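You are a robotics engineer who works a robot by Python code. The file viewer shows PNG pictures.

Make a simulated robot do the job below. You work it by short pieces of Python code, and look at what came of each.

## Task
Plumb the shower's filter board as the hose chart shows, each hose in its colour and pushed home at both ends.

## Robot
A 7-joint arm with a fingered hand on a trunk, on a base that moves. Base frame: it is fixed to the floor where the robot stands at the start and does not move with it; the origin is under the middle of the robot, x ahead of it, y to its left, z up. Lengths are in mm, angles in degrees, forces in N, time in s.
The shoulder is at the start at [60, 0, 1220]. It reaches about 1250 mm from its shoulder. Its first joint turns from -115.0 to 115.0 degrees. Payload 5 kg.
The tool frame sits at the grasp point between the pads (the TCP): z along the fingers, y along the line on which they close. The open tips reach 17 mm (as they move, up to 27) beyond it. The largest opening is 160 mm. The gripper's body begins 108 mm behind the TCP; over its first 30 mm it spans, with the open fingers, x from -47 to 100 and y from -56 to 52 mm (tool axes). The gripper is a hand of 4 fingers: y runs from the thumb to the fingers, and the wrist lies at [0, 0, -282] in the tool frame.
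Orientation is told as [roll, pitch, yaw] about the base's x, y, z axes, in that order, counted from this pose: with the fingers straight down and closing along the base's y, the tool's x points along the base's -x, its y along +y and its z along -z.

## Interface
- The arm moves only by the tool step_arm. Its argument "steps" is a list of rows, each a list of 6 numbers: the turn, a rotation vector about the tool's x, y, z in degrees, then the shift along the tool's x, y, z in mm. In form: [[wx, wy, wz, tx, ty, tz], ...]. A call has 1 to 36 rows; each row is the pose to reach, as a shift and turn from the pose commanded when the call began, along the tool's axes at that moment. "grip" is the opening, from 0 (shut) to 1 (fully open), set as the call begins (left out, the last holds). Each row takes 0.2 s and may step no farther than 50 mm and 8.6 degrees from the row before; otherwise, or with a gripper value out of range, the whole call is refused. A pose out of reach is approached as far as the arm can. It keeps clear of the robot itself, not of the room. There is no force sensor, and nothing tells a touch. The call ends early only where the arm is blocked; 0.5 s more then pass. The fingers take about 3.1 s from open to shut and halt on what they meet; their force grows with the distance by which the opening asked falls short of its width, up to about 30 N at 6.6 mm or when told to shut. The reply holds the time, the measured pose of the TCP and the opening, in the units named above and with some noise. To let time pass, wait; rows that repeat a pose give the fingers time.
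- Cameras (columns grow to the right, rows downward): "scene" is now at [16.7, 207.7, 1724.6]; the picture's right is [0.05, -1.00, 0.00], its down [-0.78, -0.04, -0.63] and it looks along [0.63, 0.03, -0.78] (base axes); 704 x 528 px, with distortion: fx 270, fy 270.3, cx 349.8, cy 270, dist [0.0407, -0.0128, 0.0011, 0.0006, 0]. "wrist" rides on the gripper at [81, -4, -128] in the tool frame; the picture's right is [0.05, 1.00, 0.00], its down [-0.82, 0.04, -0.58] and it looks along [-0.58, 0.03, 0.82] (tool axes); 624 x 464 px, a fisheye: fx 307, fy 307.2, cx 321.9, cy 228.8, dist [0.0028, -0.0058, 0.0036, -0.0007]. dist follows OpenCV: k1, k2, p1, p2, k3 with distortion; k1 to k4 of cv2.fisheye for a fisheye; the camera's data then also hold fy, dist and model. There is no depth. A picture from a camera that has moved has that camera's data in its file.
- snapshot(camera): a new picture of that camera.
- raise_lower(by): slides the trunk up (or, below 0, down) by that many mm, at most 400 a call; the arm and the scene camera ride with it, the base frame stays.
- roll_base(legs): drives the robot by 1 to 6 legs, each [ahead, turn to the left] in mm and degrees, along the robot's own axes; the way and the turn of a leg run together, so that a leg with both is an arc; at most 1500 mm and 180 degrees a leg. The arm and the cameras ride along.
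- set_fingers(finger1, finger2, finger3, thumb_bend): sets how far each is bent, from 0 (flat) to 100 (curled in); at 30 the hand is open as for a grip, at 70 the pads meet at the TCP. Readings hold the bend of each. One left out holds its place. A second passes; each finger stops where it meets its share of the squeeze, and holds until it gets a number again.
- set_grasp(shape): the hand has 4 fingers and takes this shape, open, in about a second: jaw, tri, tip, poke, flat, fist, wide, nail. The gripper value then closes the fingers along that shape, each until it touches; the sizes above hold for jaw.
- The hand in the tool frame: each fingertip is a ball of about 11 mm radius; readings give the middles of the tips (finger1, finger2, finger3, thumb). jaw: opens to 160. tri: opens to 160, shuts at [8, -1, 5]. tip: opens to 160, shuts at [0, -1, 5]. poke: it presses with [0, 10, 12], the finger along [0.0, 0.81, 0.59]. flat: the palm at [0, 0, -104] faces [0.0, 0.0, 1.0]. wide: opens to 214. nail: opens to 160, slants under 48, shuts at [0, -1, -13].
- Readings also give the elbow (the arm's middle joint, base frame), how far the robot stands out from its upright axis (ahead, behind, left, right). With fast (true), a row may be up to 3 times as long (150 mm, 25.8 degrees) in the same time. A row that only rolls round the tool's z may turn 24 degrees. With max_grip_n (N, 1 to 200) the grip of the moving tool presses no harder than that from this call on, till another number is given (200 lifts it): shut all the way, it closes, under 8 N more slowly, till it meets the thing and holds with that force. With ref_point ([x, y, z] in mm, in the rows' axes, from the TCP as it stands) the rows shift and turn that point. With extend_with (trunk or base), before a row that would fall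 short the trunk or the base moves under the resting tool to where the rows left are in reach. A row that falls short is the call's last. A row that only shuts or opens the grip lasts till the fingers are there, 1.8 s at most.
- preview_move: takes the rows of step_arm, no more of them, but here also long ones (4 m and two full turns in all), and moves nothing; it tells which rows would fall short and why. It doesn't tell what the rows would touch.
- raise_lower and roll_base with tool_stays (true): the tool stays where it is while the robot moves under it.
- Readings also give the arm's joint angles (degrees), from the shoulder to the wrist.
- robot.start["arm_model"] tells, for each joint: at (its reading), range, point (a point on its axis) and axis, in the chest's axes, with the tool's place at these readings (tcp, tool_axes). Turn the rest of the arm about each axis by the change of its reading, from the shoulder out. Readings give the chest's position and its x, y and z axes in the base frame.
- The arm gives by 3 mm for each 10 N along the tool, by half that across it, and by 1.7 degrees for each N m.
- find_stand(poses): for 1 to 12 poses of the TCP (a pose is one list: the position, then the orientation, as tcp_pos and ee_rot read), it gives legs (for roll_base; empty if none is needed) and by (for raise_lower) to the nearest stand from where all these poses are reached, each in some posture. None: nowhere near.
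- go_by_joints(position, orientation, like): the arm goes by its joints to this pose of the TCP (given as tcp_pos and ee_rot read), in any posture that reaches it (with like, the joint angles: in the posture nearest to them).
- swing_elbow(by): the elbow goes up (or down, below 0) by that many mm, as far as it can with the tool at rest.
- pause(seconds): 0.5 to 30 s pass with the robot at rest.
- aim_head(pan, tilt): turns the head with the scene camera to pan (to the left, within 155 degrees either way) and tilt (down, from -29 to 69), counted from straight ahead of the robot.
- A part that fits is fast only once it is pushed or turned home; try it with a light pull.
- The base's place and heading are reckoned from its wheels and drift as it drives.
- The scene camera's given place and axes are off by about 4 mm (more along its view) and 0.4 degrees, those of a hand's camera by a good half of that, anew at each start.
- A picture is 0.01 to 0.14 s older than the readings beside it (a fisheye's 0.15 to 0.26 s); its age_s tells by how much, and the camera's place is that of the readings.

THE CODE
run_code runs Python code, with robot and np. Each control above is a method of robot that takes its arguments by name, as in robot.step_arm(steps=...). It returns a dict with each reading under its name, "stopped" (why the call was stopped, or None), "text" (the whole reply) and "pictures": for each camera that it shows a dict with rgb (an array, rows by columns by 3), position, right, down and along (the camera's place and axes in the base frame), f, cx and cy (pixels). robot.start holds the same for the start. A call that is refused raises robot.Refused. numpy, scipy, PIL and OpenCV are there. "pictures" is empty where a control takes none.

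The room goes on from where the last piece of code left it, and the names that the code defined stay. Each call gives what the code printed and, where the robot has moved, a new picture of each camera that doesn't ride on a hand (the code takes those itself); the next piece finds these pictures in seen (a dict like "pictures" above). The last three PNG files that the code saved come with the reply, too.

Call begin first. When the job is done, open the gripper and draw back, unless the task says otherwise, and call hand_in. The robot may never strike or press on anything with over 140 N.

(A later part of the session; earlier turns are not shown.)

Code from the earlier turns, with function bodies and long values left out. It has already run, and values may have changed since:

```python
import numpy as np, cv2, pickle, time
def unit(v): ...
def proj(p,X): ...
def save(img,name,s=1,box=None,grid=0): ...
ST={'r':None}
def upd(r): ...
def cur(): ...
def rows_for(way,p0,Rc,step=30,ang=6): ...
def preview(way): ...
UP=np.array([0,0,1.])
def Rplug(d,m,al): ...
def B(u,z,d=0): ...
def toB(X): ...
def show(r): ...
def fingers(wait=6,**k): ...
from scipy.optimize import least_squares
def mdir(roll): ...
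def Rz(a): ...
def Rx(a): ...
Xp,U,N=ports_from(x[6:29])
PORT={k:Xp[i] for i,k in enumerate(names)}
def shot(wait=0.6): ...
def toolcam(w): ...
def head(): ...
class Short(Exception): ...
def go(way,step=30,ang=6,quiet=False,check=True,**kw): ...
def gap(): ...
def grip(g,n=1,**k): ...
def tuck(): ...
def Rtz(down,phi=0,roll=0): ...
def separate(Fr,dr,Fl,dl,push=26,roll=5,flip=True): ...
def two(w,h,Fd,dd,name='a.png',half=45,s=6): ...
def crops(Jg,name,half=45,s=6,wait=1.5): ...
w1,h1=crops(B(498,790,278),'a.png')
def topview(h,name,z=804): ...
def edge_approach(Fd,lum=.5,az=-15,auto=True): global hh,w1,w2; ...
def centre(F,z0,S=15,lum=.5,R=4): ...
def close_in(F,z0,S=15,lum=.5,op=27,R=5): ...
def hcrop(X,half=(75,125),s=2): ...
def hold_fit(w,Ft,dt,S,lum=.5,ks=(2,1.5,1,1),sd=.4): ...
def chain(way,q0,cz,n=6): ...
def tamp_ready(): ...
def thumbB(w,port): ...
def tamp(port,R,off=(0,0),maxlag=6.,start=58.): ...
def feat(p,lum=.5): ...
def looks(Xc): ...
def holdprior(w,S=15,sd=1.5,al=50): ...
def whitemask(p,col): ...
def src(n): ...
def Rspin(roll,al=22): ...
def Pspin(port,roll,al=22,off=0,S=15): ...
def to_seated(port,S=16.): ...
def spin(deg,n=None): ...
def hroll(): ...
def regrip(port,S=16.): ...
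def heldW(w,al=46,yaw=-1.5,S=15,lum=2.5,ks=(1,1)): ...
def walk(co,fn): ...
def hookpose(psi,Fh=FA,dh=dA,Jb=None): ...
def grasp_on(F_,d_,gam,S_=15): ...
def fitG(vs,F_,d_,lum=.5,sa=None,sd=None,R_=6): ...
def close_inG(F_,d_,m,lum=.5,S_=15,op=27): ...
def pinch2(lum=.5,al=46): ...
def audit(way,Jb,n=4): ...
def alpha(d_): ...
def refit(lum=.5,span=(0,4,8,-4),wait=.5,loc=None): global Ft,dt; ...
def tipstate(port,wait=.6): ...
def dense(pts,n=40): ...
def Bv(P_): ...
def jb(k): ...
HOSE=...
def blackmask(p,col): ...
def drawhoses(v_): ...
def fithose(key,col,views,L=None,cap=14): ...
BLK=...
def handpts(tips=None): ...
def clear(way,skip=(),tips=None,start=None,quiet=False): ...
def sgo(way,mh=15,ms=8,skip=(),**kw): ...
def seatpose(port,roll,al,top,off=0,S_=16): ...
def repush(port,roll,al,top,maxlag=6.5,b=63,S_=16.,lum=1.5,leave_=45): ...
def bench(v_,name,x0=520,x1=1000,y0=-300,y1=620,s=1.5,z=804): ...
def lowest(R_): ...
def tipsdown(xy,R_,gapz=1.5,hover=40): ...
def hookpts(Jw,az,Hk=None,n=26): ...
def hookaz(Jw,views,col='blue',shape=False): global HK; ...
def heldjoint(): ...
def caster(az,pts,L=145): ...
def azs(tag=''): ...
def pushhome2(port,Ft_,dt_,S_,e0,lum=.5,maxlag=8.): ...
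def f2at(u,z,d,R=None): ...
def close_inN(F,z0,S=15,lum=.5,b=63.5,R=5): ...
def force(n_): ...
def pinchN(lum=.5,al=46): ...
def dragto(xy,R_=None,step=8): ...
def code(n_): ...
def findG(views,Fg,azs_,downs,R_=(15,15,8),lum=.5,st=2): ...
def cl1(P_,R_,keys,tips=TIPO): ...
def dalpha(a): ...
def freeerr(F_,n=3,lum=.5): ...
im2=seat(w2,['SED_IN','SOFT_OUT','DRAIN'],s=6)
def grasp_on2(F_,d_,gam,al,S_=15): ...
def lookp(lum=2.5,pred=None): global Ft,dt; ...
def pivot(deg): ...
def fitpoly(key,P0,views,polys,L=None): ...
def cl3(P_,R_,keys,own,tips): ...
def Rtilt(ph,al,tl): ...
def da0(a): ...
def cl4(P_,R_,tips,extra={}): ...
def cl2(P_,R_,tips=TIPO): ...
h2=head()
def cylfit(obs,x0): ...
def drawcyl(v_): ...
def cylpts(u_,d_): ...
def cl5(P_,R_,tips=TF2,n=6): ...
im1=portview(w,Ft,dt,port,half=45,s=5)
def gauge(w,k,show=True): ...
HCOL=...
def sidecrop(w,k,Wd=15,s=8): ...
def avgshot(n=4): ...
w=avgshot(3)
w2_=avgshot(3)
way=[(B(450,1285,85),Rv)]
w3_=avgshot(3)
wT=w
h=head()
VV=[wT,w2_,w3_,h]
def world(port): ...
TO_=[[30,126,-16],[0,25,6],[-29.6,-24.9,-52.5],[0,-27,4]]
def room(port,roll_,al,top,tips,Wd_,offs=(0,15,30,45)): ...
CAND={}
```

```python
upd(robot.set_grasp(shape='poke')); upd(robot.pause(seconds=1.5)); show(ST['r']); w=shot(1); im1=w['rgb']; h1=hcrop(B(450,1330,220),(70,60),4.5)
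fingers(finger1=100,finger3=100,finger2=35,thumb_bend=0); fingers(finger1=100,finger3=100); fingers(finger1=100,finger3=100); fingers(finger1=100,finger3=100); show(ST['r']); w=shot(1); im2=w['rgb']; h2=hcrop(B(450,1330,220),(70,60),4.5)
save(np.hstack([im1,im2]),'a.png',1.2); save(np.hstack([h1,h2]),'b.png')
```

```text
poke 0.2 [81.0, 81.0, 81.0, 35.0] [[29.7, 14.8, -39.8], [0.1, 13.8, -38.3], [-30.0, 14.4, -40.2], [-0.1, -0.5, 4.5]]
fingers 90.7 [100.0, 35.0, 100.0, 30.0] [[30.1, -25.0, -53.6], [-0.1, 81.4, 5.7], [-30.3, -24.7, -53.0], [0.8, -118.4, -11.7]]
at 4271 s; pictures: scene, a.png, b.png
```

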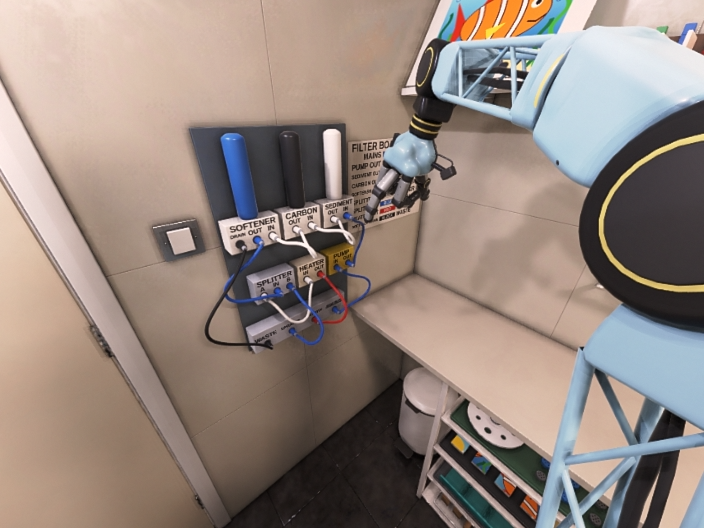

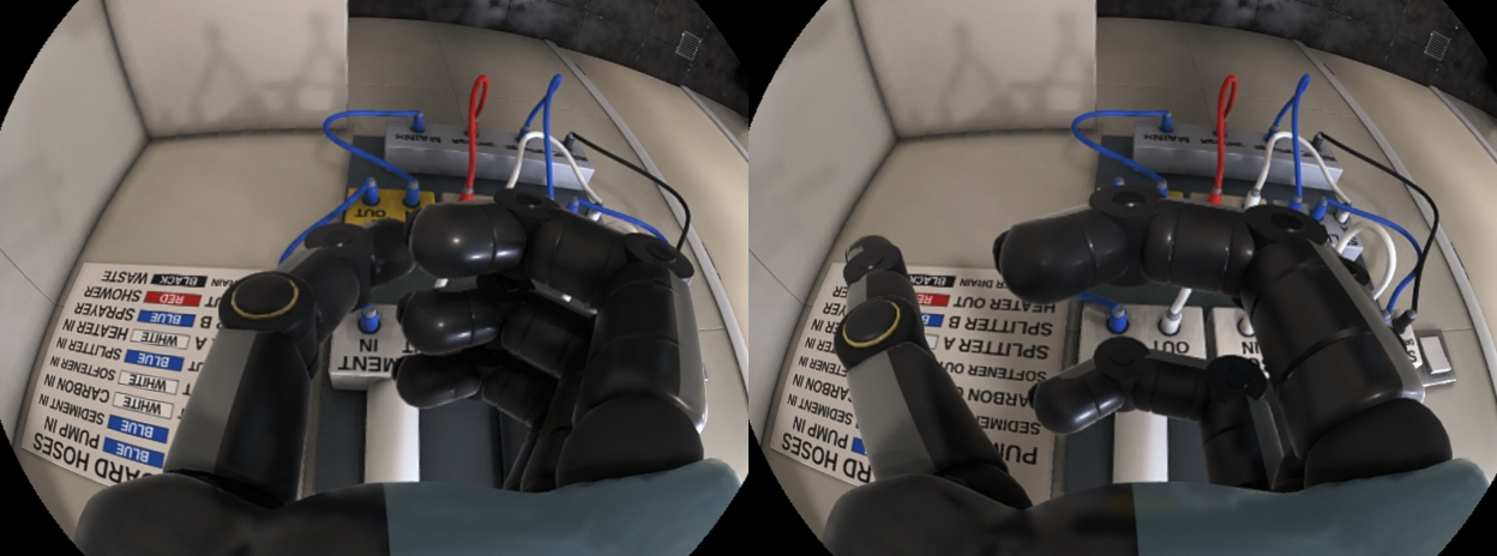

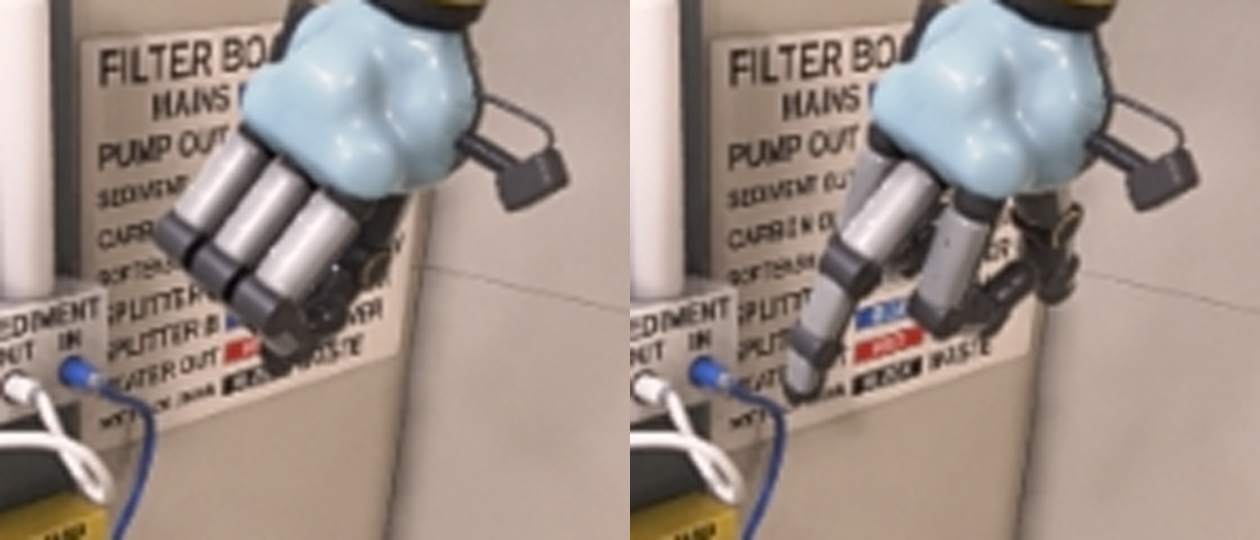

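```python
fingers(finger1=88,finger3=88,finger2=88); fingers(finger2=88); fingers(finger2=88,thumb_bend=48); fingers(finger1=88,finger3=88,finger2=88,thumb_bend=48); fingers(finger1=88,finger3=88,finger2=88,thumb_bend=48); show(ST['r']); w=shot(1)
im=w['rgb'].copy(); tp=np.array(ST['r']['fingertips'])
for t_ in (0,11,25,43):
    q=proj(w,w['tcp']+w['R']@(tp[3]+[0,0,t_])); cv2.circle(im,tuple(int(x) for x in np.round(q)),2,(0,255,0),-1)
save(im,'a.png',1.6,None,50); h=head(); save(hcrop(B(450,1330,220),(70,60),6),'b.png')
```

```text
fingers 30.8 [88.0, 88.0, 88.0, 44.0] [[30.0, -19.9, -27.7], [-0.5, -20.3, -25.8], [-30.0, -19.8, -27.2], [0.0, -43.9, -2.3]]
at 4284 s; pictures: scene, a.png, b.png
```

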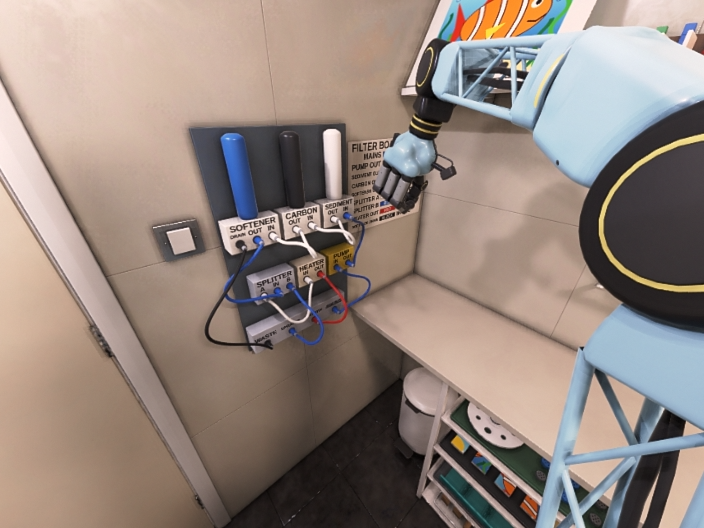

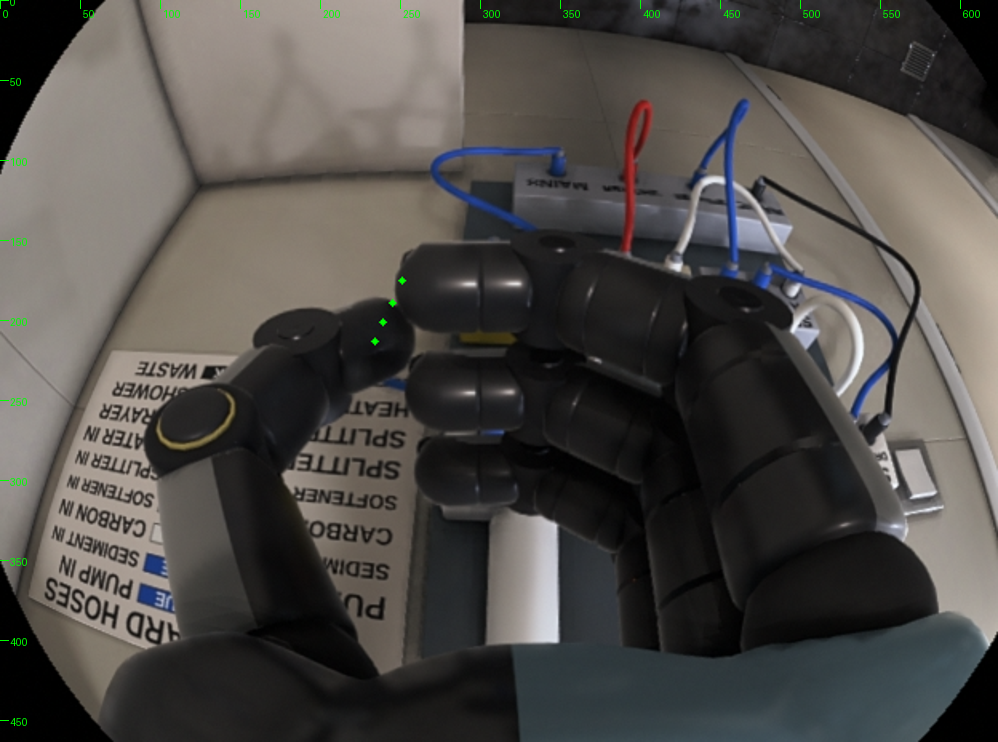

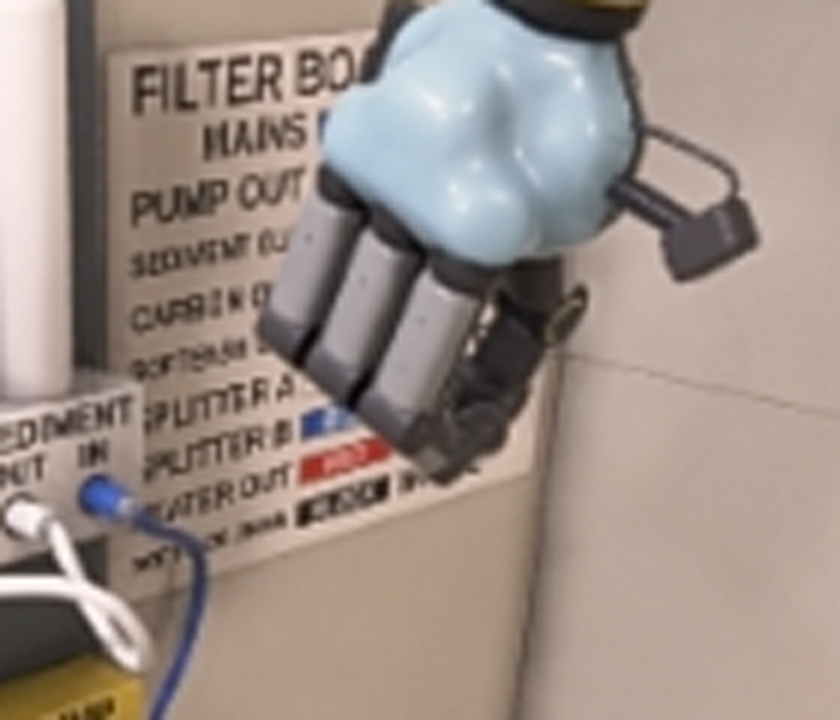

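```python
upd(robot.set_grasp(shape='tip')); grip(100/160,3,max_grip_n=200); upd(robot.pause(seconds=2)); show(ST['r'])
for i in range(8):
    b=ST['r']['bend']
    if b[2]>=98 and b[1]>=98 and b[0]<=2: break
    upd(robot.set_fingers(finger3=100,finger2=100,finger1=0))
fingers(thumb_bend=42); fingers(thumb_bend=42); show(ST['r']); w=shot(1)
im=w['rgb'].copy(); tp=np.array(ST['r']['fingertips'])
for t_ in (0,11,25,43):
    q=proj(w,w['tcp']+w['R']@(tp[3]+[0,0,t_])); cv2.circle(im,tuple(int(x) for x in np.round(q)),2,(0,255,0),-1)
save(im,'a.png',1.6,None,50); h=head(); save(hcrop(B(450,1330,220),(70,60),6),'b.png')
```

```text
tip 99.5 [1.0, 45.0, 2.0, 45.0] [[30.1, 124.9, -14.6], [0.9, 60.3, 5.5], [-29.6, 124.1, -14.2], [0.2, -62.6, 3.8]]
fingers 172.4 [0.0, 100.0, 100.0, 39.0] [[29.5, 126.1, -17.0], [-0.8, -24.9, -51.4], [-29.8, -24.6, -53.4], [-0.1, -58.9, 1.4]]
at 4300 s; pictures: scene, a.png, b.png
```

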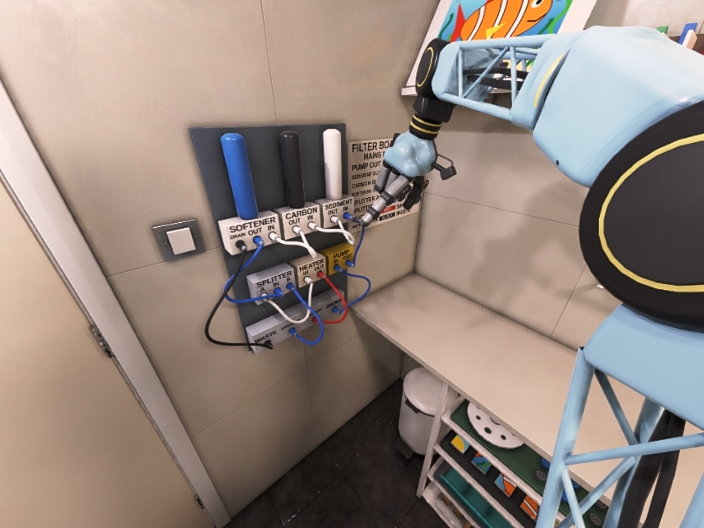

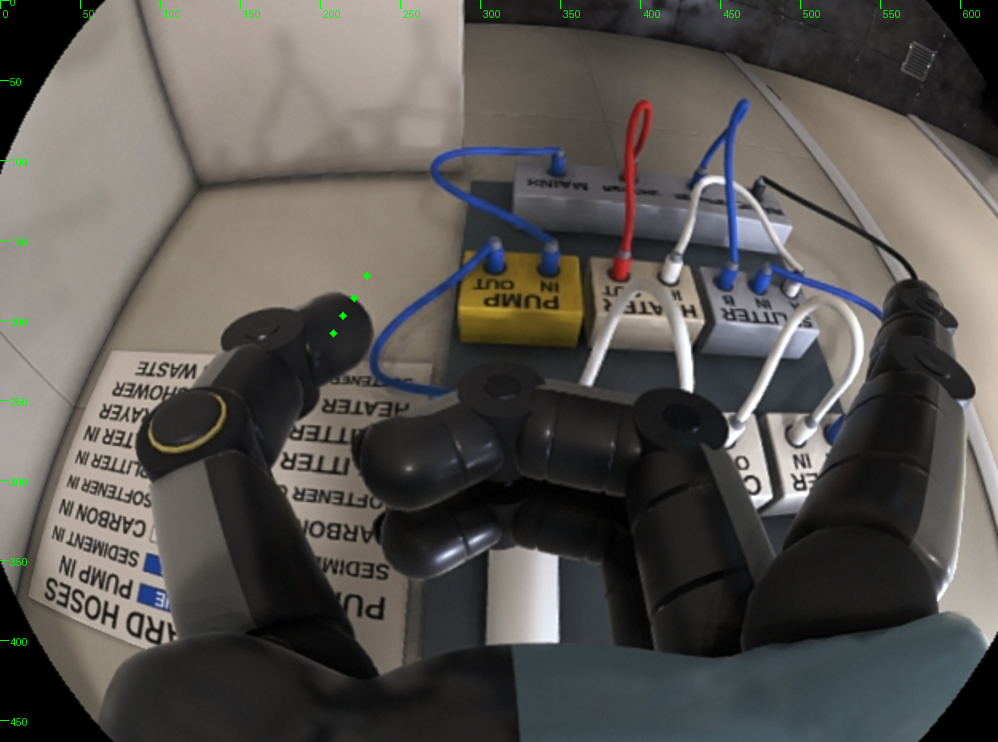

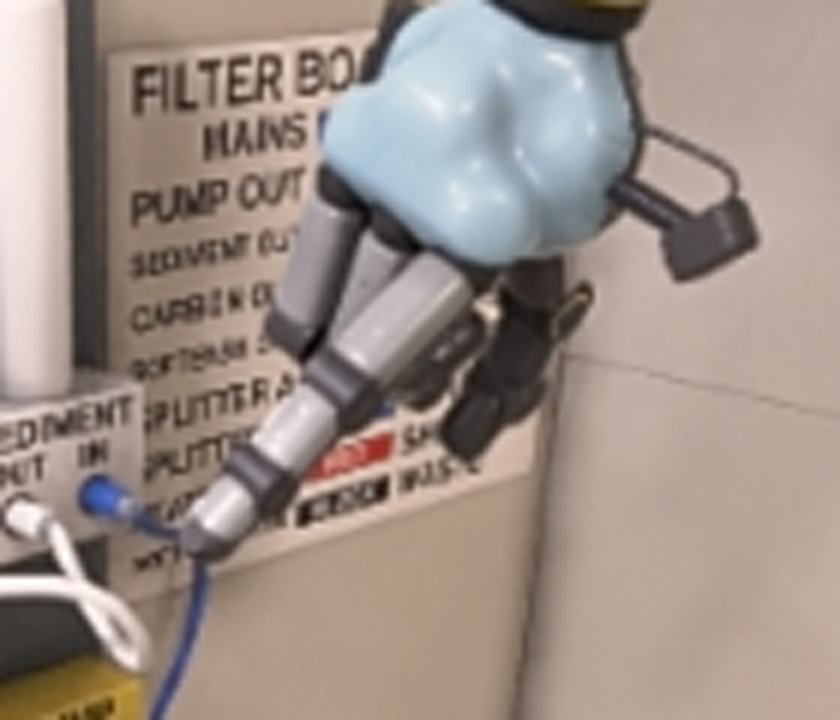

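```python
tc=toolcam(w)
def onx(px,x):
    r_=least_squares(lambda v:proj(tc,np.array([x,v[0],v[1]]))-np.array(px),[0,-30]); return r_.x.round(0)
print('thumb joints',onx((165,205),13),onx((118,265),15),'f2',onx((312,243),12),onx((425,260),12),'f1',onx((582,228),42),onx((583,192),42))
TH=np.array(ST['r']['fingertips'][3])
def pokepts():
    out=[]
    def seg(nm,pts,r_):
        pts=np.array(pts,float)
        for a,b in zip(pts[:-1],pts[1:]):
            for t_ in np.linspace(0,1,max(2,int(np.linalg.norm(b-a)/8)+1)): out.append((nm,a+(b-a)*t_,r_))
    j1=onx((165,205),13); j2=onx((118,265),15); k1=onx((312,243),12); k2=onx((425,260),12)
    seg('tip',[TH,(0,*j1)],11.5); seg('thumb',[(0,*j1),(0,*j2),(0,-35,-115)],15)
    for nm,x in (('f2',0),('f3',-30)): seg(nm,[(x,42,-104),(x,*k2),(x,*k1),(x,-25,-52)],13)
    seg('f1',[(30,42,-104),(30,88,-62),(30,126,-16)],13)
    seg('cam',[(81,-4,-135),(45,0,-170)],22); seg('palm',[(0,0,-150),(0,0,-282)],54)
    return np.array([o[0] for o in out]),np.array([o[1] for o in out]),np.array([o[2] for o in out])
PK=pokepts()
def Rpoke(roll_,al,be,top=0): return Rplug(N,mdir(roll_),al)@(Rz(179.9) if top else np.eye(3))@Rx(be)
def pokepose(port,R_,off): return PORT[port]-N*(46+off)-R_@TH
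def roomP(P_,R_,Wd_,port=None):
    C,rad,lab=Wd_; nm,Pt,rr=PK; X=toB(P_+Pt@R_.T)
    D_=np.linalg.norm(X[:,None]-C[None],axis=2)-rr[:,None]-rad[None]
    if port is not None:
        near=np.linalg.norm(C-(toB(PORT[port])+[0,0,32]),axis=1)<30; D_[np.ix_(nm=='tip',near)]=99
    i,j=np.unravel_index(D_.argmin(),D_.shape); best=(int(round(D_[i,j])),str(nm[i]),lab[j])
    for k,b in BLK.items():
        lo,hi=np.array(b[0::2]),np.array(b[1::2]); D_=np.linalg.norm(np.maximum(np.maximum(lo-X,X-hi),0),axis=1)-rr; i=D_.argmin()
        if D_[i]<best[0]: best=(int(round(D_[i])),str(nm[i]),k)
    return best
R_=Rpoke(0,30,20); print('thumb leads?',(R_@TH)@N-(R_@np.array([0,59,1.4]))@N)
CAMT=np.array([81,-4,-128.])
def viewang(port,R_): c=pokepose(port,R_,5)+R_@CAMT-PORT[port]; return int(np.degrees(np.arccos(-unit(c)@N)))
SW=['DRAIN','SOFT_OUT','SPL_A','SPL_IN','HEAT_IN','PUMP_IN','PUMP_OUT','SED_IN','WASTE','MAINS']
WD={k:world(k) for k in SW}
for al,be,top in ((0,0,0),(10,0,0),(20,0,0),(10,15,0),(10,-15,0),(20,0,1)):
    for roll_ in (0,):
        R_=Rpoke(roll_,al,be,top); print(al,be,top,'view',viewang('DRAIN',R_),[min(roomP(pokepose(k,R_,o),R_,WD[k],k) for o in (0,30,60,100))[0] for k in SW])
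```

```text
thumb joints [-72. -18.] [-72. -61.] f2 [ -5. -39.] [ 36. -47.] f1 [ 81. -67.] [111. -38.]
thumb leads? -34.87175984839821
0 0 0 view 28 [18, 4, 9, 4, 1, -13, 3, -15, 18, -10]
10 0 0 view 22 [18, 4, 12, 9, 15, -6, 9, -10, 18, -15]
20 0 0 view 17 [18, 4, 14, 14, 15, -1, 15, -10, 18, -15]
10 15 0 view 31 [18, 10, -9, -5, 11, -13, -9, -15, 18, -12]
10 -15 0 view 16 [17, -2, 11, 14, 15, 13, 18, 7, 18, -12]
20 0 1 view 42 [-7, -10, 11, -2, -5, 19, 22, 23, -16, 17]
at 4300 s; pictures: none, as the robot has not moved
```

```python
OPT={}
for k in SW:
    out=[]
    for top in (0,1):
        for roll_ in range(-60,61,15):
            for al in ((10,25,40,55) if top==0 else (0,15,30)):
                for be in (0,-15,-30):
                    R_=Rpoke(roll_,al,be,top)
                    c_=min(roomP(pokepose(k,R_,o),R_,WD[k],k) for o in (-3,25,55,95))
                    out.append((c_[0],top,roll_,al,be,viewang(k,R_),c_[1],c_[2]))
    OPT[k]=out
    print(k)
    for top in (0,1):
        o_=sorted([o for o in out if o[1]==top],key=lambda o:-(min(o[0],18)-abs(o[2])/40+min(o[5],35)/10)); print('   ',o_[:4])
```

```text
DRAIN
    [(17, 0, 0, 10, 0, 22, 'thumb', 'black'), (17, 0, 0, 55, 0, 22, 'thumb', 'black'), (17, 0, -15, 10, 0, 22, 'tip', 'blue2'), (17, 0, -15, 55, 0, 22, 'tip', 'blue2')]
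    [(17, 1, 60, 15, -15, 35, 'thumb', 'black'), (16, 1, 45, 0, 0, 28, 'thumb', 'black'), (16, 1, 60, 0, 0, 28, 'thumb', 'black'), (15, 1, 60, 15, -30, 35, 'thumb', 'black')]
SOFT_OUT
    [(16, 0, -45, 40, 0, 16, 'f3', 'black'), (15, 0, -30, 55, 0, 22, 'f3', 'plug DRAIN'), (16, 0, -60, 25, 0, 15, 'thumb', 'blue2'), (15, 0, -30, 40, 0, 16, 'thumb', 'w1')]
    [(16, 1, 60, 0, 0, 28, 'thumb', 'blue2'), (14, 1, 60, 0, -15, 23, 'thumb', 'blue2'), (13, 1, 45, 0, -15, 23, 'thumb', 'blue2'), (12, 1, 60, 15, -30, 35, 'f1', 'w1')]
SPL_A
    [(12, 0, -45, 10, 0, 22, 'thumb', 'blue2'), (11, 0, -15, 10, 0, 22, 'thumb', 'blue2'), (11, 0, 15, 10, 0, 22, 'thumb', 'white'), (12, 0, -60, 10, 0, 22, 'thumb', 'blue2')]
    [(14, 1, -15, 15, 0, 38, 'thumb', 'blue2'), (14, 1, -30, 0, 0, 28, 'thumb', 'white'), (14, 1, -15, 0, -15, 23, 'thumb', 'white'), (12, 1, -15, 15, -15, 35, 'thumb', 'blue2')]
SPL_IN
    [(17, 0, 45, 10, 0, 22, 'thumb', 'blue3'), (17, 0, 60, 10, 0, 22, 'thumb', 'blue2'), (16, 0, -30, 10, 0, 22, 'thumb', 'blue2'), (15, 0, 0, 40, 0, 16, 'thumb', 'blue2')]
    [(11, 1, -15, 15, 0, 38, 'thumb', 'blue2'), (12, 1, -30, 0, 0, 28, 'f3', 'blue3'), (11, 1, -30, 15, 0, 38, 'thumb', 'blue2'), (9, 1, -30, 15, -15, 35, 'thumb', 'white')]
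HEAT_IN
    [(15, 0, 0, 10, 0, 22, 'tip', 'white'), (15, 0, 15, 10, 0, 22, 'thumb', 'white'), (15, 0, 0, 25, 0, 15, 'tip', 'white'), (15, 0, -15, 10, -15, 16, 'thumb', 'white')]
    [(12, 1, -15, 30, 0, 49, 'thumb', 'white'), (11, 1, 0, 30, -15, 47, 'thumb', 'white'), (10, 1, 15, 30, -30, 47, 'thumb', 'white'), (9, 1, 15, 15, -30, 35, 'thumb', 'white')]
PUMP_IN
    [(13, 0, 15, 10, 0, 22, 'thumb', 'blueM'), (13, 0, 15, 25, 0, 15, 'thumb', 'blueM'), (12, 0, 30, 10, 0, 22, 'thumb', 'blueM'), (12, 0, 30, 25, 0, 15, 'thumb', 'blueM')]
    [(18, 1, 15, 15, 0, 38, 'thumb', 'blueM'), (17, 1, 0, 15, 0, 38, 'thumb', 'blueM'), (17, 1, 0, 15, -15, 35, 'thumb', 'blueM'), (17, 1, 0, 30, 0, 49, 'thumb', 'blueM')]
PUMP_OUT
    [(18, 0, 15, 10, 0, 22, 'thumb', 'blueS'), (18, 0, 30, 10, 0, 22, 'thumb', 'blueS'), (18, 0, 45, 10, 0, 22, 'thumb', 'blueS'), (17, 0, 15, 25, 0, 15, 'thumb', 'blueS')]
    [(20, 1, 0, 15, 0, 38, 'thumb', 'blueS'), (19, 1, 0, 30, 0, 49, 'thumb', 'blueS'), (18, 1, 0, 30, -15, 47, 'thumb', 'blueS'), (20, 1, -15, 15, 0, 38, 'thumb', 'blueS')]
SED_IN
    [(17, 0, 30, 10, 0, 22, 'thumb', 'blueS'), (17, 0, 15, 25, 0, 15, 'thumb', 'blueS'), (17, 0, 45, 10, 0, 22, 'thumb', 'blueS'), (17, 0, 30, 25, 0, 15, 'thumb', 'blueS')]
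    [(20, 1, 0, 15, 0, 38, 'thumb', 'blueS'), (19, 1, 0, 15, -15, 35, 'thumb', 'blueS'), (20, 1, 0, 30, 0, 49, 'thumb', 'blueS'), (19, 1, 0, 30, -15, 47, 'thumb', 'blueS')]
WASTE
    [(17, 0, 15, 10, 0, 22, 'thumb', 'black'), (17, 0, 30, 10, 0, 22, 'tip', 'black'), (17, 0, 15, 10, -15, 16, 'thumb', 'black'), (16, 0, 0, 10, 0, 22, 'thumb', 'black')]
    [(14, 1, -60, 15, -15, 35, 'thumb', 'black'), (13, 1, -60, 15, -30, 35, 'thumb', 'black'), (12, 1, -60, 30, -15, 47, 'thumb', 'black'), (12, 1, -60, 30, -30, 47, 'thumb', 'black')]
MAINS
    [(13, 0, -60, 25, 0, 15, 'thumb', 'blueM'), (12, 0, -60, 10, 0, 22, 'thumb', 'blueM'), (11, 0, -45, 10, 0, 22, 'thumb', 'blueM'), (10, 0, -30, 10, 0, 22, 'thumb', 'blueM')]
    [(16, 1, 0, 15, 0, 38, 'thumb', 'blueM'), (16, 1, 0, 15, -15, 35, 'thumb', 'blueM'), (16, 1, -15, 15, -15, 35, 'thumb', 'blueM'), (16, 1, 15, 15, 0, 38, 'thumb', 'blueM')]
at 4300 s; pictures: none, as the robot has not moved
```

```python
ALLW=world('SED_OUT'); ALLW=(np.vstack([ALLW[0],[toB(PORT['SED_OUT'])+[0,0,t_] for t_ in (8,16,24)]]),np.r_[ALLW[1],[8]*3],ALLW[2]+['plug SED_OUT']*3)
def pathroom(way,port=None,start=None):
    pa,Ra=cur() if start is None else start; res=[]
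    for pb,Rb_ in way:
        res.append(min(roomP(p_,R_,ALLW if port is None else WD[port],port) for p_,R_ in rows_for([(pb,Rb_)],pa,Ra,10,5))); pa,Ra=pb,Rb_
    return res
def pgo(way,port=None,m=8,**kw):
    r_=pathroom(way,port); print('  room',r_)
    if min(r_)[0]<m: raise Short('too close')
    kw.setdefault('quiet',True); kw.setdefault('step',15); kw.setdefault('ang',5)
    for wp in way: go([wp],**kw)
def tipB():
    w_=shot(.5); return toB(w_['tcp']+w_['R']@w_['tips'][3]),w_
def pview(w_,port,half=50,s=4):
    c=np.round(proj(w_,PORT[port]-N*22)).astype(int); im=cv2.getRectSubPix(w_['rgb'],(2*half,2*half),(float(c[0])-.5,float(c[1])-.5)); im=cv2.resize(im,None,fx=s,fy=s,interpolation=cv2.INTER_CUBIC)
    im=(255*(im/255.)**.6).astype(np.uint8); th=np.linspace(0,2*np.pi,24,endpoint=False); D_=np.cos(th)[:,None]*U+np.sin(th)[:,None]*UP
    for X,cl in ((PORT[port]+D_*10.95,(255,255,0)),(PORT[port]-N*32+D_*4.8,(0,255,0))):
        for q in proj(w_,X): cv2.circle(im,tuple(int(round(x)) for x in ((q-c+half+.5)*s-.5)),1,cl,-1)
    return im
port='DRAIN'; Rk=Rpoke(-15,48,0); print([roomP(pokepose(port,Rk,o),Rk,WD[port],port) for o in (-5,20,50)])
way=[(B(330,1310,170),Rtz(62,0,0)),(B(130,1300,150),Rk),(pokepose(port,Rk,60),Rk),(pokepose(port,Rk,15),Rk)]
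print(preview(way+[(pokepose(port,Rk,-15),Rk)])[:150]); pgo(way,port)
t_,w=tipB(); print(t_-toB(PORT[port])); save(pview(w,port,50,6),'b.png'); save(w['rgb'],'a.png',1.3); save(hcrop(B(120,1220,50),(45,40),8),'c.png')
```

```text
[(16, 'thumb', 'black'), (30, 'tip', 'black'), (54, 'tip', 'black')]
every row is in reach
fingertips at the last pose, as now bent (base frame): [[-10.0, 539.0, 1166.0], [123.0, 526.0, 1250.0], [120.0, 548.0, 1270.0], 
  room [(86, 'tip', 'w2'), (77, 'tip', 'w1'), (63, 'tip', 'black'), (26, 'tip', 'black')]
[ 0.37  0.56 59.78]
at 4311 s; pictures: scene, b.png, a.png, c.png
```

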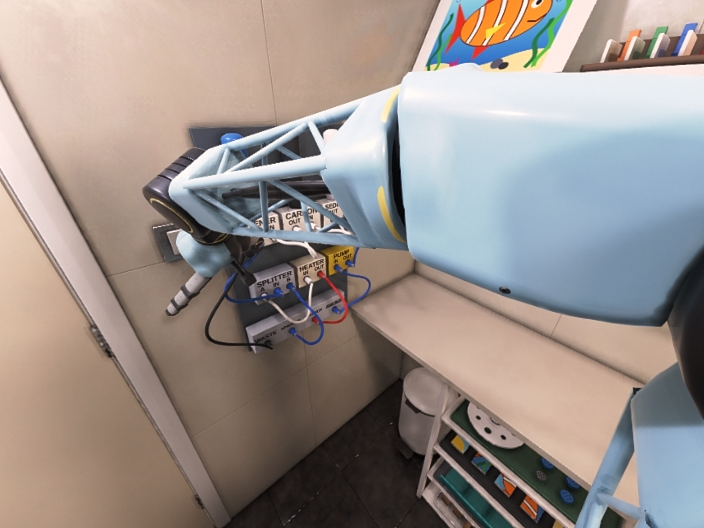

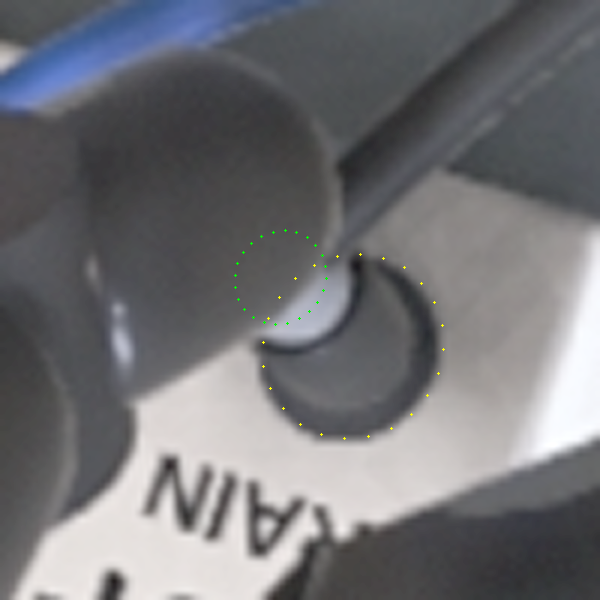

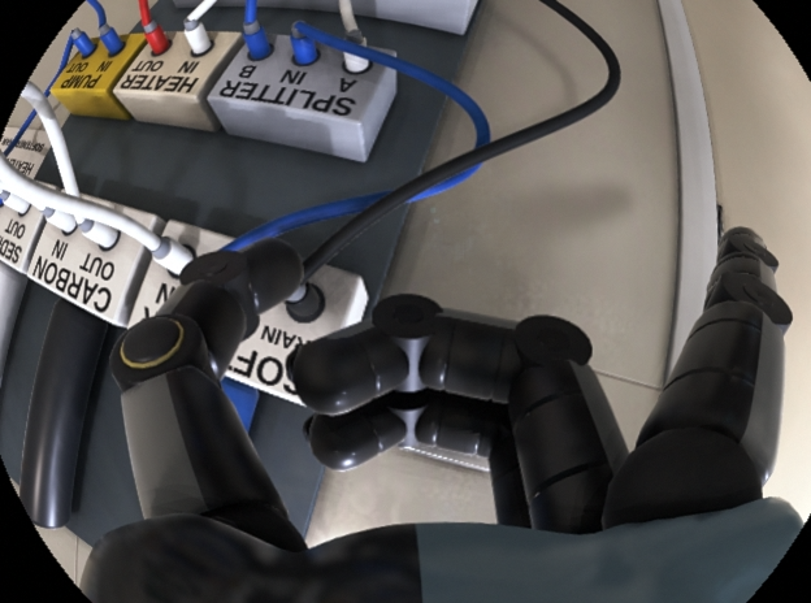

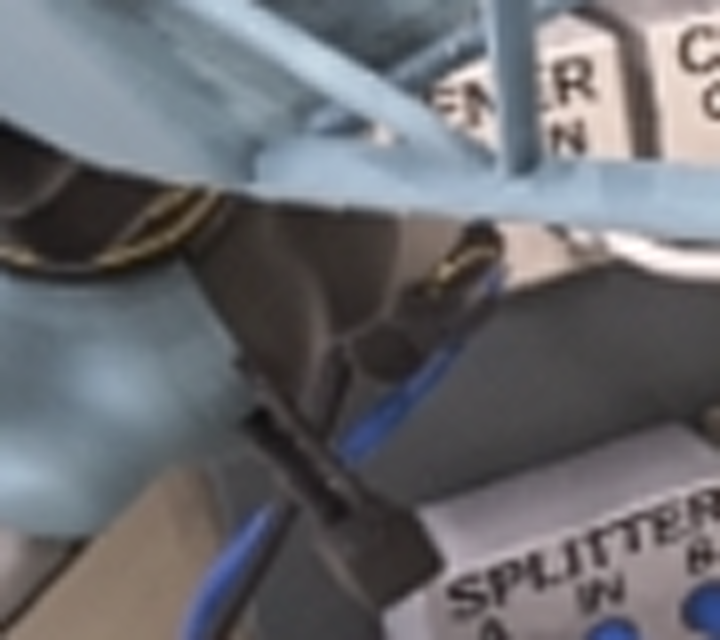

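```python
def poke(port,Fmax=34.,first=8.,dmin=40.5):
    p0,R_=cur(); t0,w0_=tipB(); P=toB(PORT[port]); ims=[pview(w0_,port,40,4)]
    cz=(R_[:,2]@N)**2; comp=(3*cz+1.5*(1-cz))/10
    w1_=shot(.5); c0=(w0_['tcp']+w1_['tcp'])@N/2; t0=(t0+toB(w1_['tcp']+w1_['R']@w1_['tips'][3]))/2
    cmd=0; log=[]
    for i in range(16):
        s_=first if i==0 else 2.; cmd+=s_; go([(p0+N*cmd,R_)],step=4,quiet=True)
        t_,w_=tipB(); lag=cmd-(w_['tcp']@N-c0); Fe=lag/comp; e_=t_-P
        print('  cmd %4.1f tip %s arm gives %.1f (~%.0f N) thumb %s'%(cmd,e_.round(1),lag,Fe,w_['tips'][3].round(1))); log.append(w_)
        if Fe>Fmax or np.hypot(*e_[:2])>5 or e_[2]<dmin: break
    ims.append(pview(w_,port,40,4))
    go([(p0,R_)],step=5,quiet=True); t_,w_=tipB(); ims.append(pview(w_,port,40,4)); show(ST['r'])
    return np.hstack(ims)
im=poke(port); save(im,'a.png',1.4)
```

```text
cmd  8.0 tip [ 0.2  0.  52.6] arm gives 0.8 (~4 N) thumb [ -0.1 -58.9   1.4]
  cmd 10.0 tip [-0.3  1.5 48.8] arm gives -1.0 (~-5 N) thumb [ -0.1 -58.9   1.4]
  cmd 12.0 tip [-2.3  1.4 49. ] arm gives 0.1 (~0 N) thumb [ -0.3 -57.5  -0.1]
  cmd 14.0 tip [-2.1  3.5 48.6] arm gives -0.4 (~-2 N) thumb [  0.1 -57.   -3.1]
  cmd 16.0 tip [ 2.3  8.7 47. ] arm gives -0.5 (~-2 N) thumb [ -0.5 -63.7  -4.7]
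fingers 173.5 [0.0, 100.0, 100.0, 39.0] [[29.5, 126.1, -17.0], [-0.8, -24.9, -51.4], [-30.3, -24.8, -53.3], [-1.0, -59.0, 1.2]]
at 4321 s; pictures: scene, a.png
```

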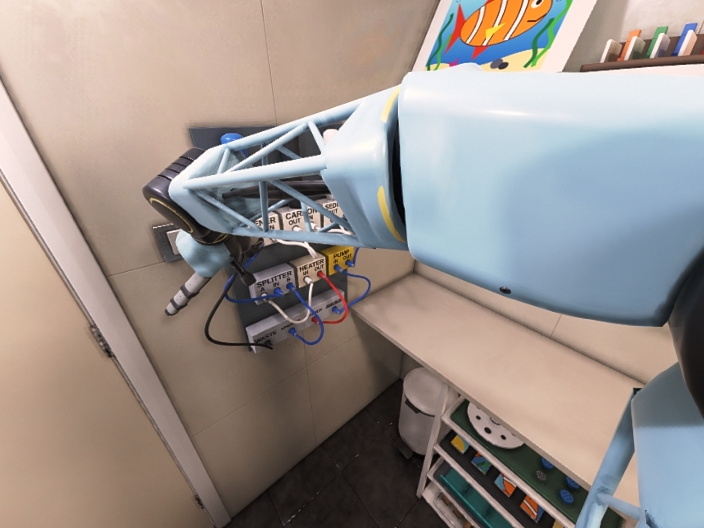

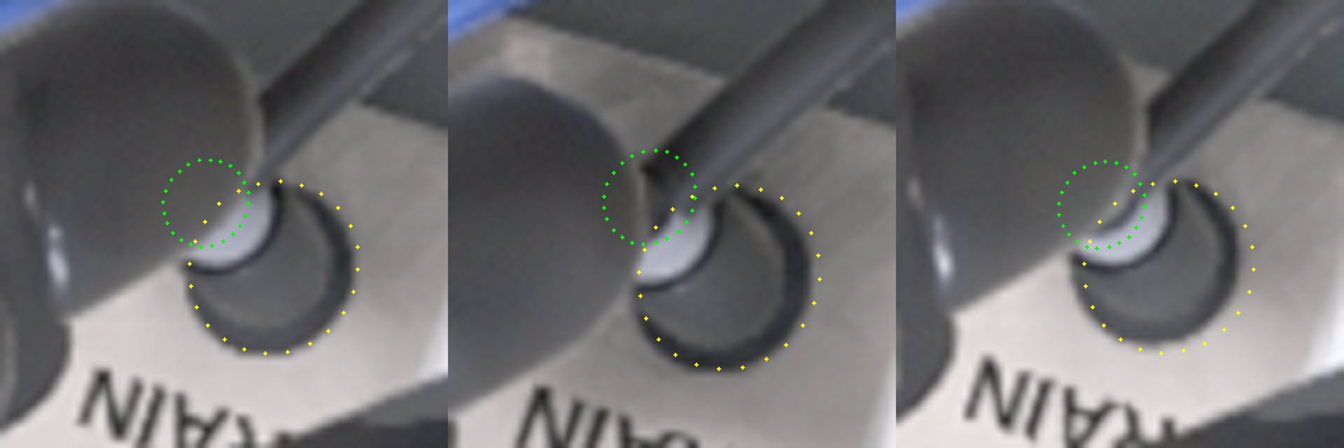

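```python
p_,R_=cur(); pgo([(p_-N*50,R_),(B(170,1290,160),R_)],port)
upd(robot.set_grasp(shape='tip')); grip(0,3,max_grip_n=30); upd(robot.pause(seconds=2.5)); grip(0,2,max_grip_n=30); show(ST['r'])
tuck(); w=shot(1); tc=toolcam(w); tp=np.array(ST['r']['fingertips']); print(tp,gap()); save(w['rgb'],'a.png',1.6,None,50)
```

```text
room [(32, 'tip', 'black'), (50, 'tip', 'w1')]
tip 0.0 [27.0, 72.0, 27.0, 71.0] [[29.7, 95.0, 3.7], [0.3, 5.9, 6.2], [-29.7, 93.5, 5.7], [0.2, -9.9, 3.2]]
fingers 124.9 [0.0, 72.0, 100.0, 71.0] [[30.3, 125.0, -14.7], [0.3, 5.9, 6.2], [-29.7, -25.1, -52.5], [0.2, -9.9, 3.2]]
[[ 30.3 125.  -14.7]
 [ -0.2   3.8   3.8]
 [-30.5 -25.6 -52.6]
 [  0.4 -13.6   3.7]] 17.410628937519746
at 4341 s; pictures: scene, a.png
```

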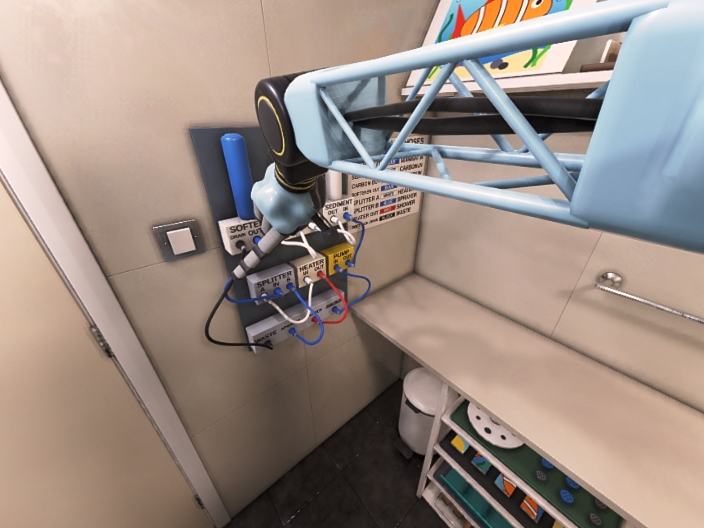

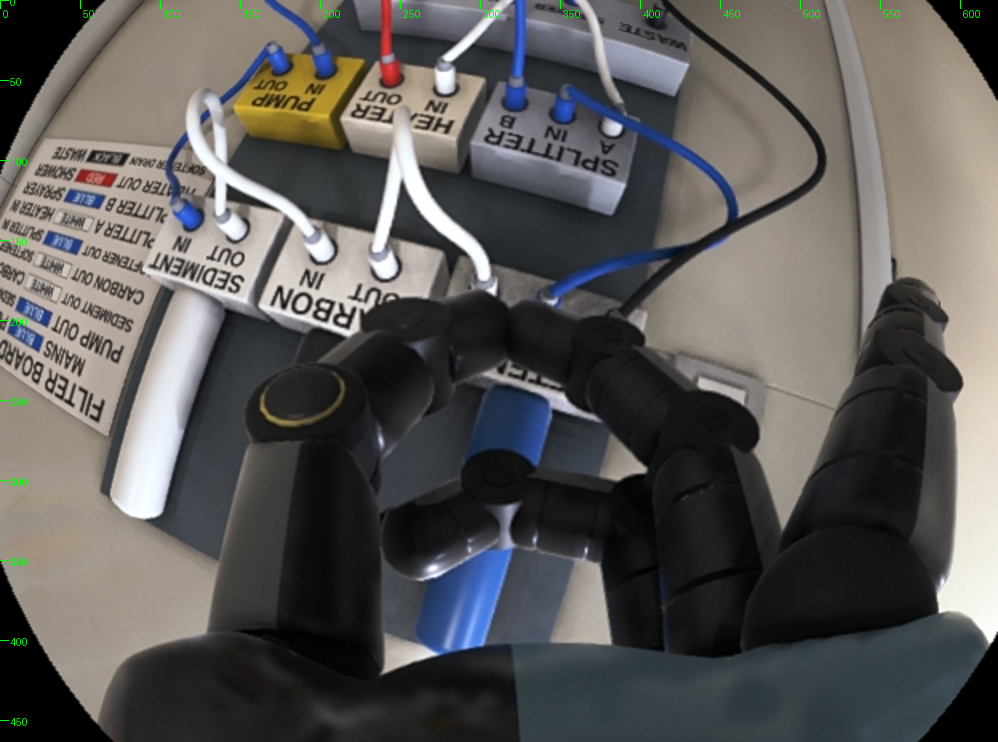

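```python
for i in range(3): upd(robot.pause(seconds=1.5)); print(ST['r']['fingertips'][1],ST['r']['fingertips'][3])
w=shot(); tc=toolcam(w); tp=np.array(ST['r']['fingertips']); TH=(tp[1]+tp[3])/2
j1=onx((252,199),13); j2=onx((188,250),15); k1=onx((381,209),12); k2=onx((444,262),12); print(j1,j2,k1,k2)
def pokepts2():
    out=[]
    def seg(nm,pts,r_):
        pts=np.array(pts,float)
        for a,b in zip(pts[:-1],pts[1:]):
            for t_ in np.linspace(0,1,max(2,int(np.linalg.norm(b-a)/8)+1)): out.append((nm,a+(b-a)*t_,r_))
    seg('tip',[tp[3],(0,*j1)],12); seg('tip',[tp[1],(0,*k1)],11.5); seg('thumb',[(0,*j1),(0,*j2),(0,-35,-115)],14.5); seg('f2',[(0,*k1),(0,*k2),(0,42,-104)],12.5)
    seg('f3',[(-30,42,-104),(-30,36,-47),(-30,-5,-39),(-30,-25,-52)],12.5)
    seg('f1',[(30,42,-104),(30,81,-67),(30,126,-16)],13)
    seg('cam',[(81,-4,-135),(45,0,-170)],22); seg('palm',[(0,0,-150),(0,0,-282)],54)
    return np.array([o[0] for o in out]),np.array([o[1] for o in out]),np.array([o[2] for o in out])
PK=pokepts2()
def pokepose(port,R_,off): return PORT[port]-N*(44+off)-R_@TH
def hosedir(port):
    pj=toB(PORT[port])+[0,0,32]
    for k,P_ in HOSE.items():
        X=dense(np.array(P_,float),150)
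        if np.linalg.norm(X[-1]-pj)<8: X=X[::-1]
        if np.linalg.norm(X[0]-pj)<8: v=X[10]-X[0]; return int(np.degrees(np.arctan2(v[0],v[1]))),int(np.degrees(np.arcsin(v[2]/np.linalg.norm(v))))
for k in SW:
    hd=hosedir(k); out=[]
    for roll_ in range(-100,101,10):
        row=[]
        for al in (45,55,65):
            R_=Rpoke(roll_,al,0); row.append(min(roomP(pokepose(k,R_,o),R_,WD[k],k) for o in (-2,25,55,95)))
        mis=abs((roll_-hd[0]+90)%180-90); out.append((roll_,mis,row))
    print(k,'hose dir',hd); print('   ',' '.join('%d[%d]:%s'%(r_,m_,'/'.join(str(x[0]) for x in row)) for r_,m_,row in out))
```

```text
[-0.2, 3.8, 3.8] [0.4, -13.6, 3.7]
[-0.2, 3.8, 3.8] [0.4, -13.6, 3.7]
[-0.2, 3.8, 3.8] [0.4, -13.6, 3.7]
[-32. -11.] [-48. -50.] [ 25. -13.] [ 43. -48.]
DRAIN hose dir (-152, 3)
    -100[52]:4/2/0 -90[62]:2/1/-2 -80[72]:2/0/-1 -70[82]:3/2/1 -60[88]:5/4/4 -50[78]:7/6/6 -40[68]:9/9/9 -30[58]:11/11/11 -20[48]:12/12/12 -10[38]:12/12/11 0[28]:9/8/7 10[18]:6/5/4 20[8]:4/3/1 30[2]:3/2/0 40[12]:3/1/-2 50[22]:3/-2/-9 60[32]:2/-7/-16 70[42]:-12/-15/-15 80[52]:-26/-32/-22 90[62]:-38/-45/-41 100[72]:-40/-51/-45
SOFT_OUT hose dir (-136, -2)
    -100[36]:2/-7/-15 -90[46]:3/-6/-15 -80[56]:6/-4/-11 -70[66]:5/1/-5 -60[76]:4/3/-1 -50[86]:5/4/3 -40[84]:6/6/4 -30[74]:8/6/3 -20[64]:3/5/3 -10[54]:-2/0/2 0[44]:-7/-5/-4 10[34]:-11/-10/-9 20[24]:-16/-13/-12 30[14]:-15/-17/-17 40[4]:-16/-14/-15 50[6]:-17/-12/-17 60[16]:-17/-12/-14 70[26]:-16/-14/-12 80[36]:-13/-12/-29 90[46]:-21/-23/-57 100[56]:-28/-18/-48
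SPL_A hose dir (146, 10)
    -100[66]:6/5/1 -90[56]:8/5/-4 -80[46]:8/1/-7 -70[36]:8/-1/-10 -60[26]:9/1/-8 -50[16]:8/2/-7 -40[6]:8/4/-6 -30[4]:7/6/-2 -20[14]:5/4/3 -10[24]:4/3/1 0[34]:3/1/-1 10[44]:2/0/-10 20[54]:2/-17/-38 30[64]:0/-33/-50 40[74]:0/-30/-52 50[84]:2/-13/-30 60[86]:-1/-2/-29 70[76]:-4/-5/-6 80[66]:-4/-6/-8 90[56]:-3/-6/-17 100[46]:-10/-15/-38
SPL_IN hose dir (-71, 0)
    -100[29]:-16/-13/-11 -90[19]:-2/-4/-10 -80[9]:-2/-4/-12 -70[1]:-1/-4/-12 -60[11]:0/-3/-12 -50[21]:1/-1/-10 -40[31]:2/1/-7 -30[41]:4/2/0 -20[51]:6/4/2 -10[61]:5/3/1 0[71]:4/-6/-19 10[81]:-5/-29/-47 20[89]:-14/-45/-52 30[79]:-11/-36/-49 40[69]:-4/-17/-34 50[59]:-6/-9/-48 60[49]:-10/-13/-27 70[39]:-14/-17/-15 80[29]:-16/-13/-15 90[19]:-17/-14/-21 100[9]:-15/-23/-43
HEAT_IN hose dir (-146, 14)
    -100[46]:-16/-15/-14 -90[56]:-15/-13/-16 -80[66]:-15/-15/-15 -70[76]:-14/-12/-14 -60[86]:-11/-13/-14 -50[84]:-4/-6/-8 -40[74]:0/0/-2 -30[64]:-4/-20/-21 -20[54]:-15/-42/-51 -10[44]:-14/-39/-48 0[34]:-4/-19/-25 10[24]:9/-14/-34 20[14]:-1/-32/-55 30[4]:-7/-40/-49 40[6]:-4/-28/-43 50[16]:-10/-11/-15 60[26]:-16/-16/-16 70[36]:-17/-14/-15 80[46]:-14/-17/-12 90[56]:-14/-15/-15 100[66]:-14/-14/-16
PUMP_IN hose dir (134, -1)
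    -100[54]:-16/-25/-44 -90[44]:-15/-13/-19 -80[34]:-16/-14/-12 -70[24]:-16/-14/-14 -60[14]:-15/-13/-15 -50[4]:-11/-14/-44 -40[6]:-2/-3/-33 -30[16]:2/-12/-21 -20[26]:-13/-36/-52 -10[36]:-19/-49/-54 0[46]:-12/-32/-41 10[56]:1/-11/-17 20[66]:10/9/7 30[76]:8/8/5 40[86]:6/5/4 50[84]:4/3/1 60[74]:3/1/-1 70[64]:3/1/-5 80[54]:-2/-5/-10 90[44]:1/-6/-15 100[34]:4/-5/-13
PUMP_OUT hose dir (80, -51)
    -100[0]:-22/-35/-39 -90[10]:-8/-18/-20 -80[20]:-10/-11/-13 -70[30]:-1/-8/-14 -60[40]:6/1/-24 -50[50]:6/4/-28 -40[60]:4/-19/-26 -30[70]:-6/-38/-56 -20[80]:-15/-29/-41 -10[90]:-9/-7/-16 0[80]:4/8/8 10[70]:16/16/15 20[60]:17/16/15 30[50]:17/17/15 40[40]:18/17/16 50[30]:18/17/16 60[20]:14/11/10 70[10]:12/15/16 80[0]:14/14/13 90[10]:10/10/9 100[20]:8/7/6
SED_IN hose dir (138, -40)
    -100[58]:-35/-24/-44 -90[48]:-40/-37/-52 -80[38]:-35/-39/-36 -70[28]:-21/-24/-21 -60[18]:-14/-13/-15 -50[8]:-12/-12/-14 -40[2]:-9/-13/-11 -30[12]:-14/-13/-11 -20[22]:-14/-12/-11 -10[32]:-13/-13/-14 0[42]:-15/-16/-11 10[52]:-5/0/5 20[62]:13/17/16 30[72]:17/16/15 40[82]:17/16/15 50[88]:16/15/14 60[78]:16/15/14 70[68]:16/15/14 80[58]:16/15/14 90[48]:16/15/14 100[38]:17/16/14
WASTE hose dir (-43, 2)
    -100[57]:2/-1/-3 -90[47]:4/1/-1 -80[37]:6/4/2 -70[27]:9/0/-7 -60[17]:5/-4/-13 -50[7]:1/-8/-12 -40[3]:0/-8/-12 -30[13]:2/-7/-14 -20[23]:3/-7/-16 -10[33]:4/-6/-15 0[43]:6/0/-4 10[53]:4/2/0 20[63]:3/1/-1 30[73]:-4/-8/-16 40[83]:-24/-33/-42 50[87]:-44/-55/-56 60[77]:-56/-48/-40 70[67]:-39/-29/-55 80[57]:-22/-11/-39 90[47]:-15/-10/-15 100[37]:-14/-15/-15
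MAINS hose dir (71, 6)
    -100[9]:2/-5/-12 -90[19]:-3/-13/-20 -80[29]:-9/-25/-46 -70[39]:-12/-45/-54 -60[49]:-23/-50/-54 -50[59]:-33/-36/-57 -40[69]:-41/-33/-28 -30[79]:-45/-43/-34 -20[89]:-39/-56/-50 -10[81]:-25/-36/-41 0[71]:-9/-15/-17 10[61]:-12/-9/-13 20[51]:-10/-15/-7 30[41]:-14/-10/-4 40[31]:-11/-4/-8 50[21]:-4/-8/-12 60[11]:-9/-10/-13 70[1]:-11/-12/-11 80[9]:-2/-11/-12 90[19]:-1/-11/-13 100[29]:-5/-10/-15
at 4346 s; pictures: scene
```

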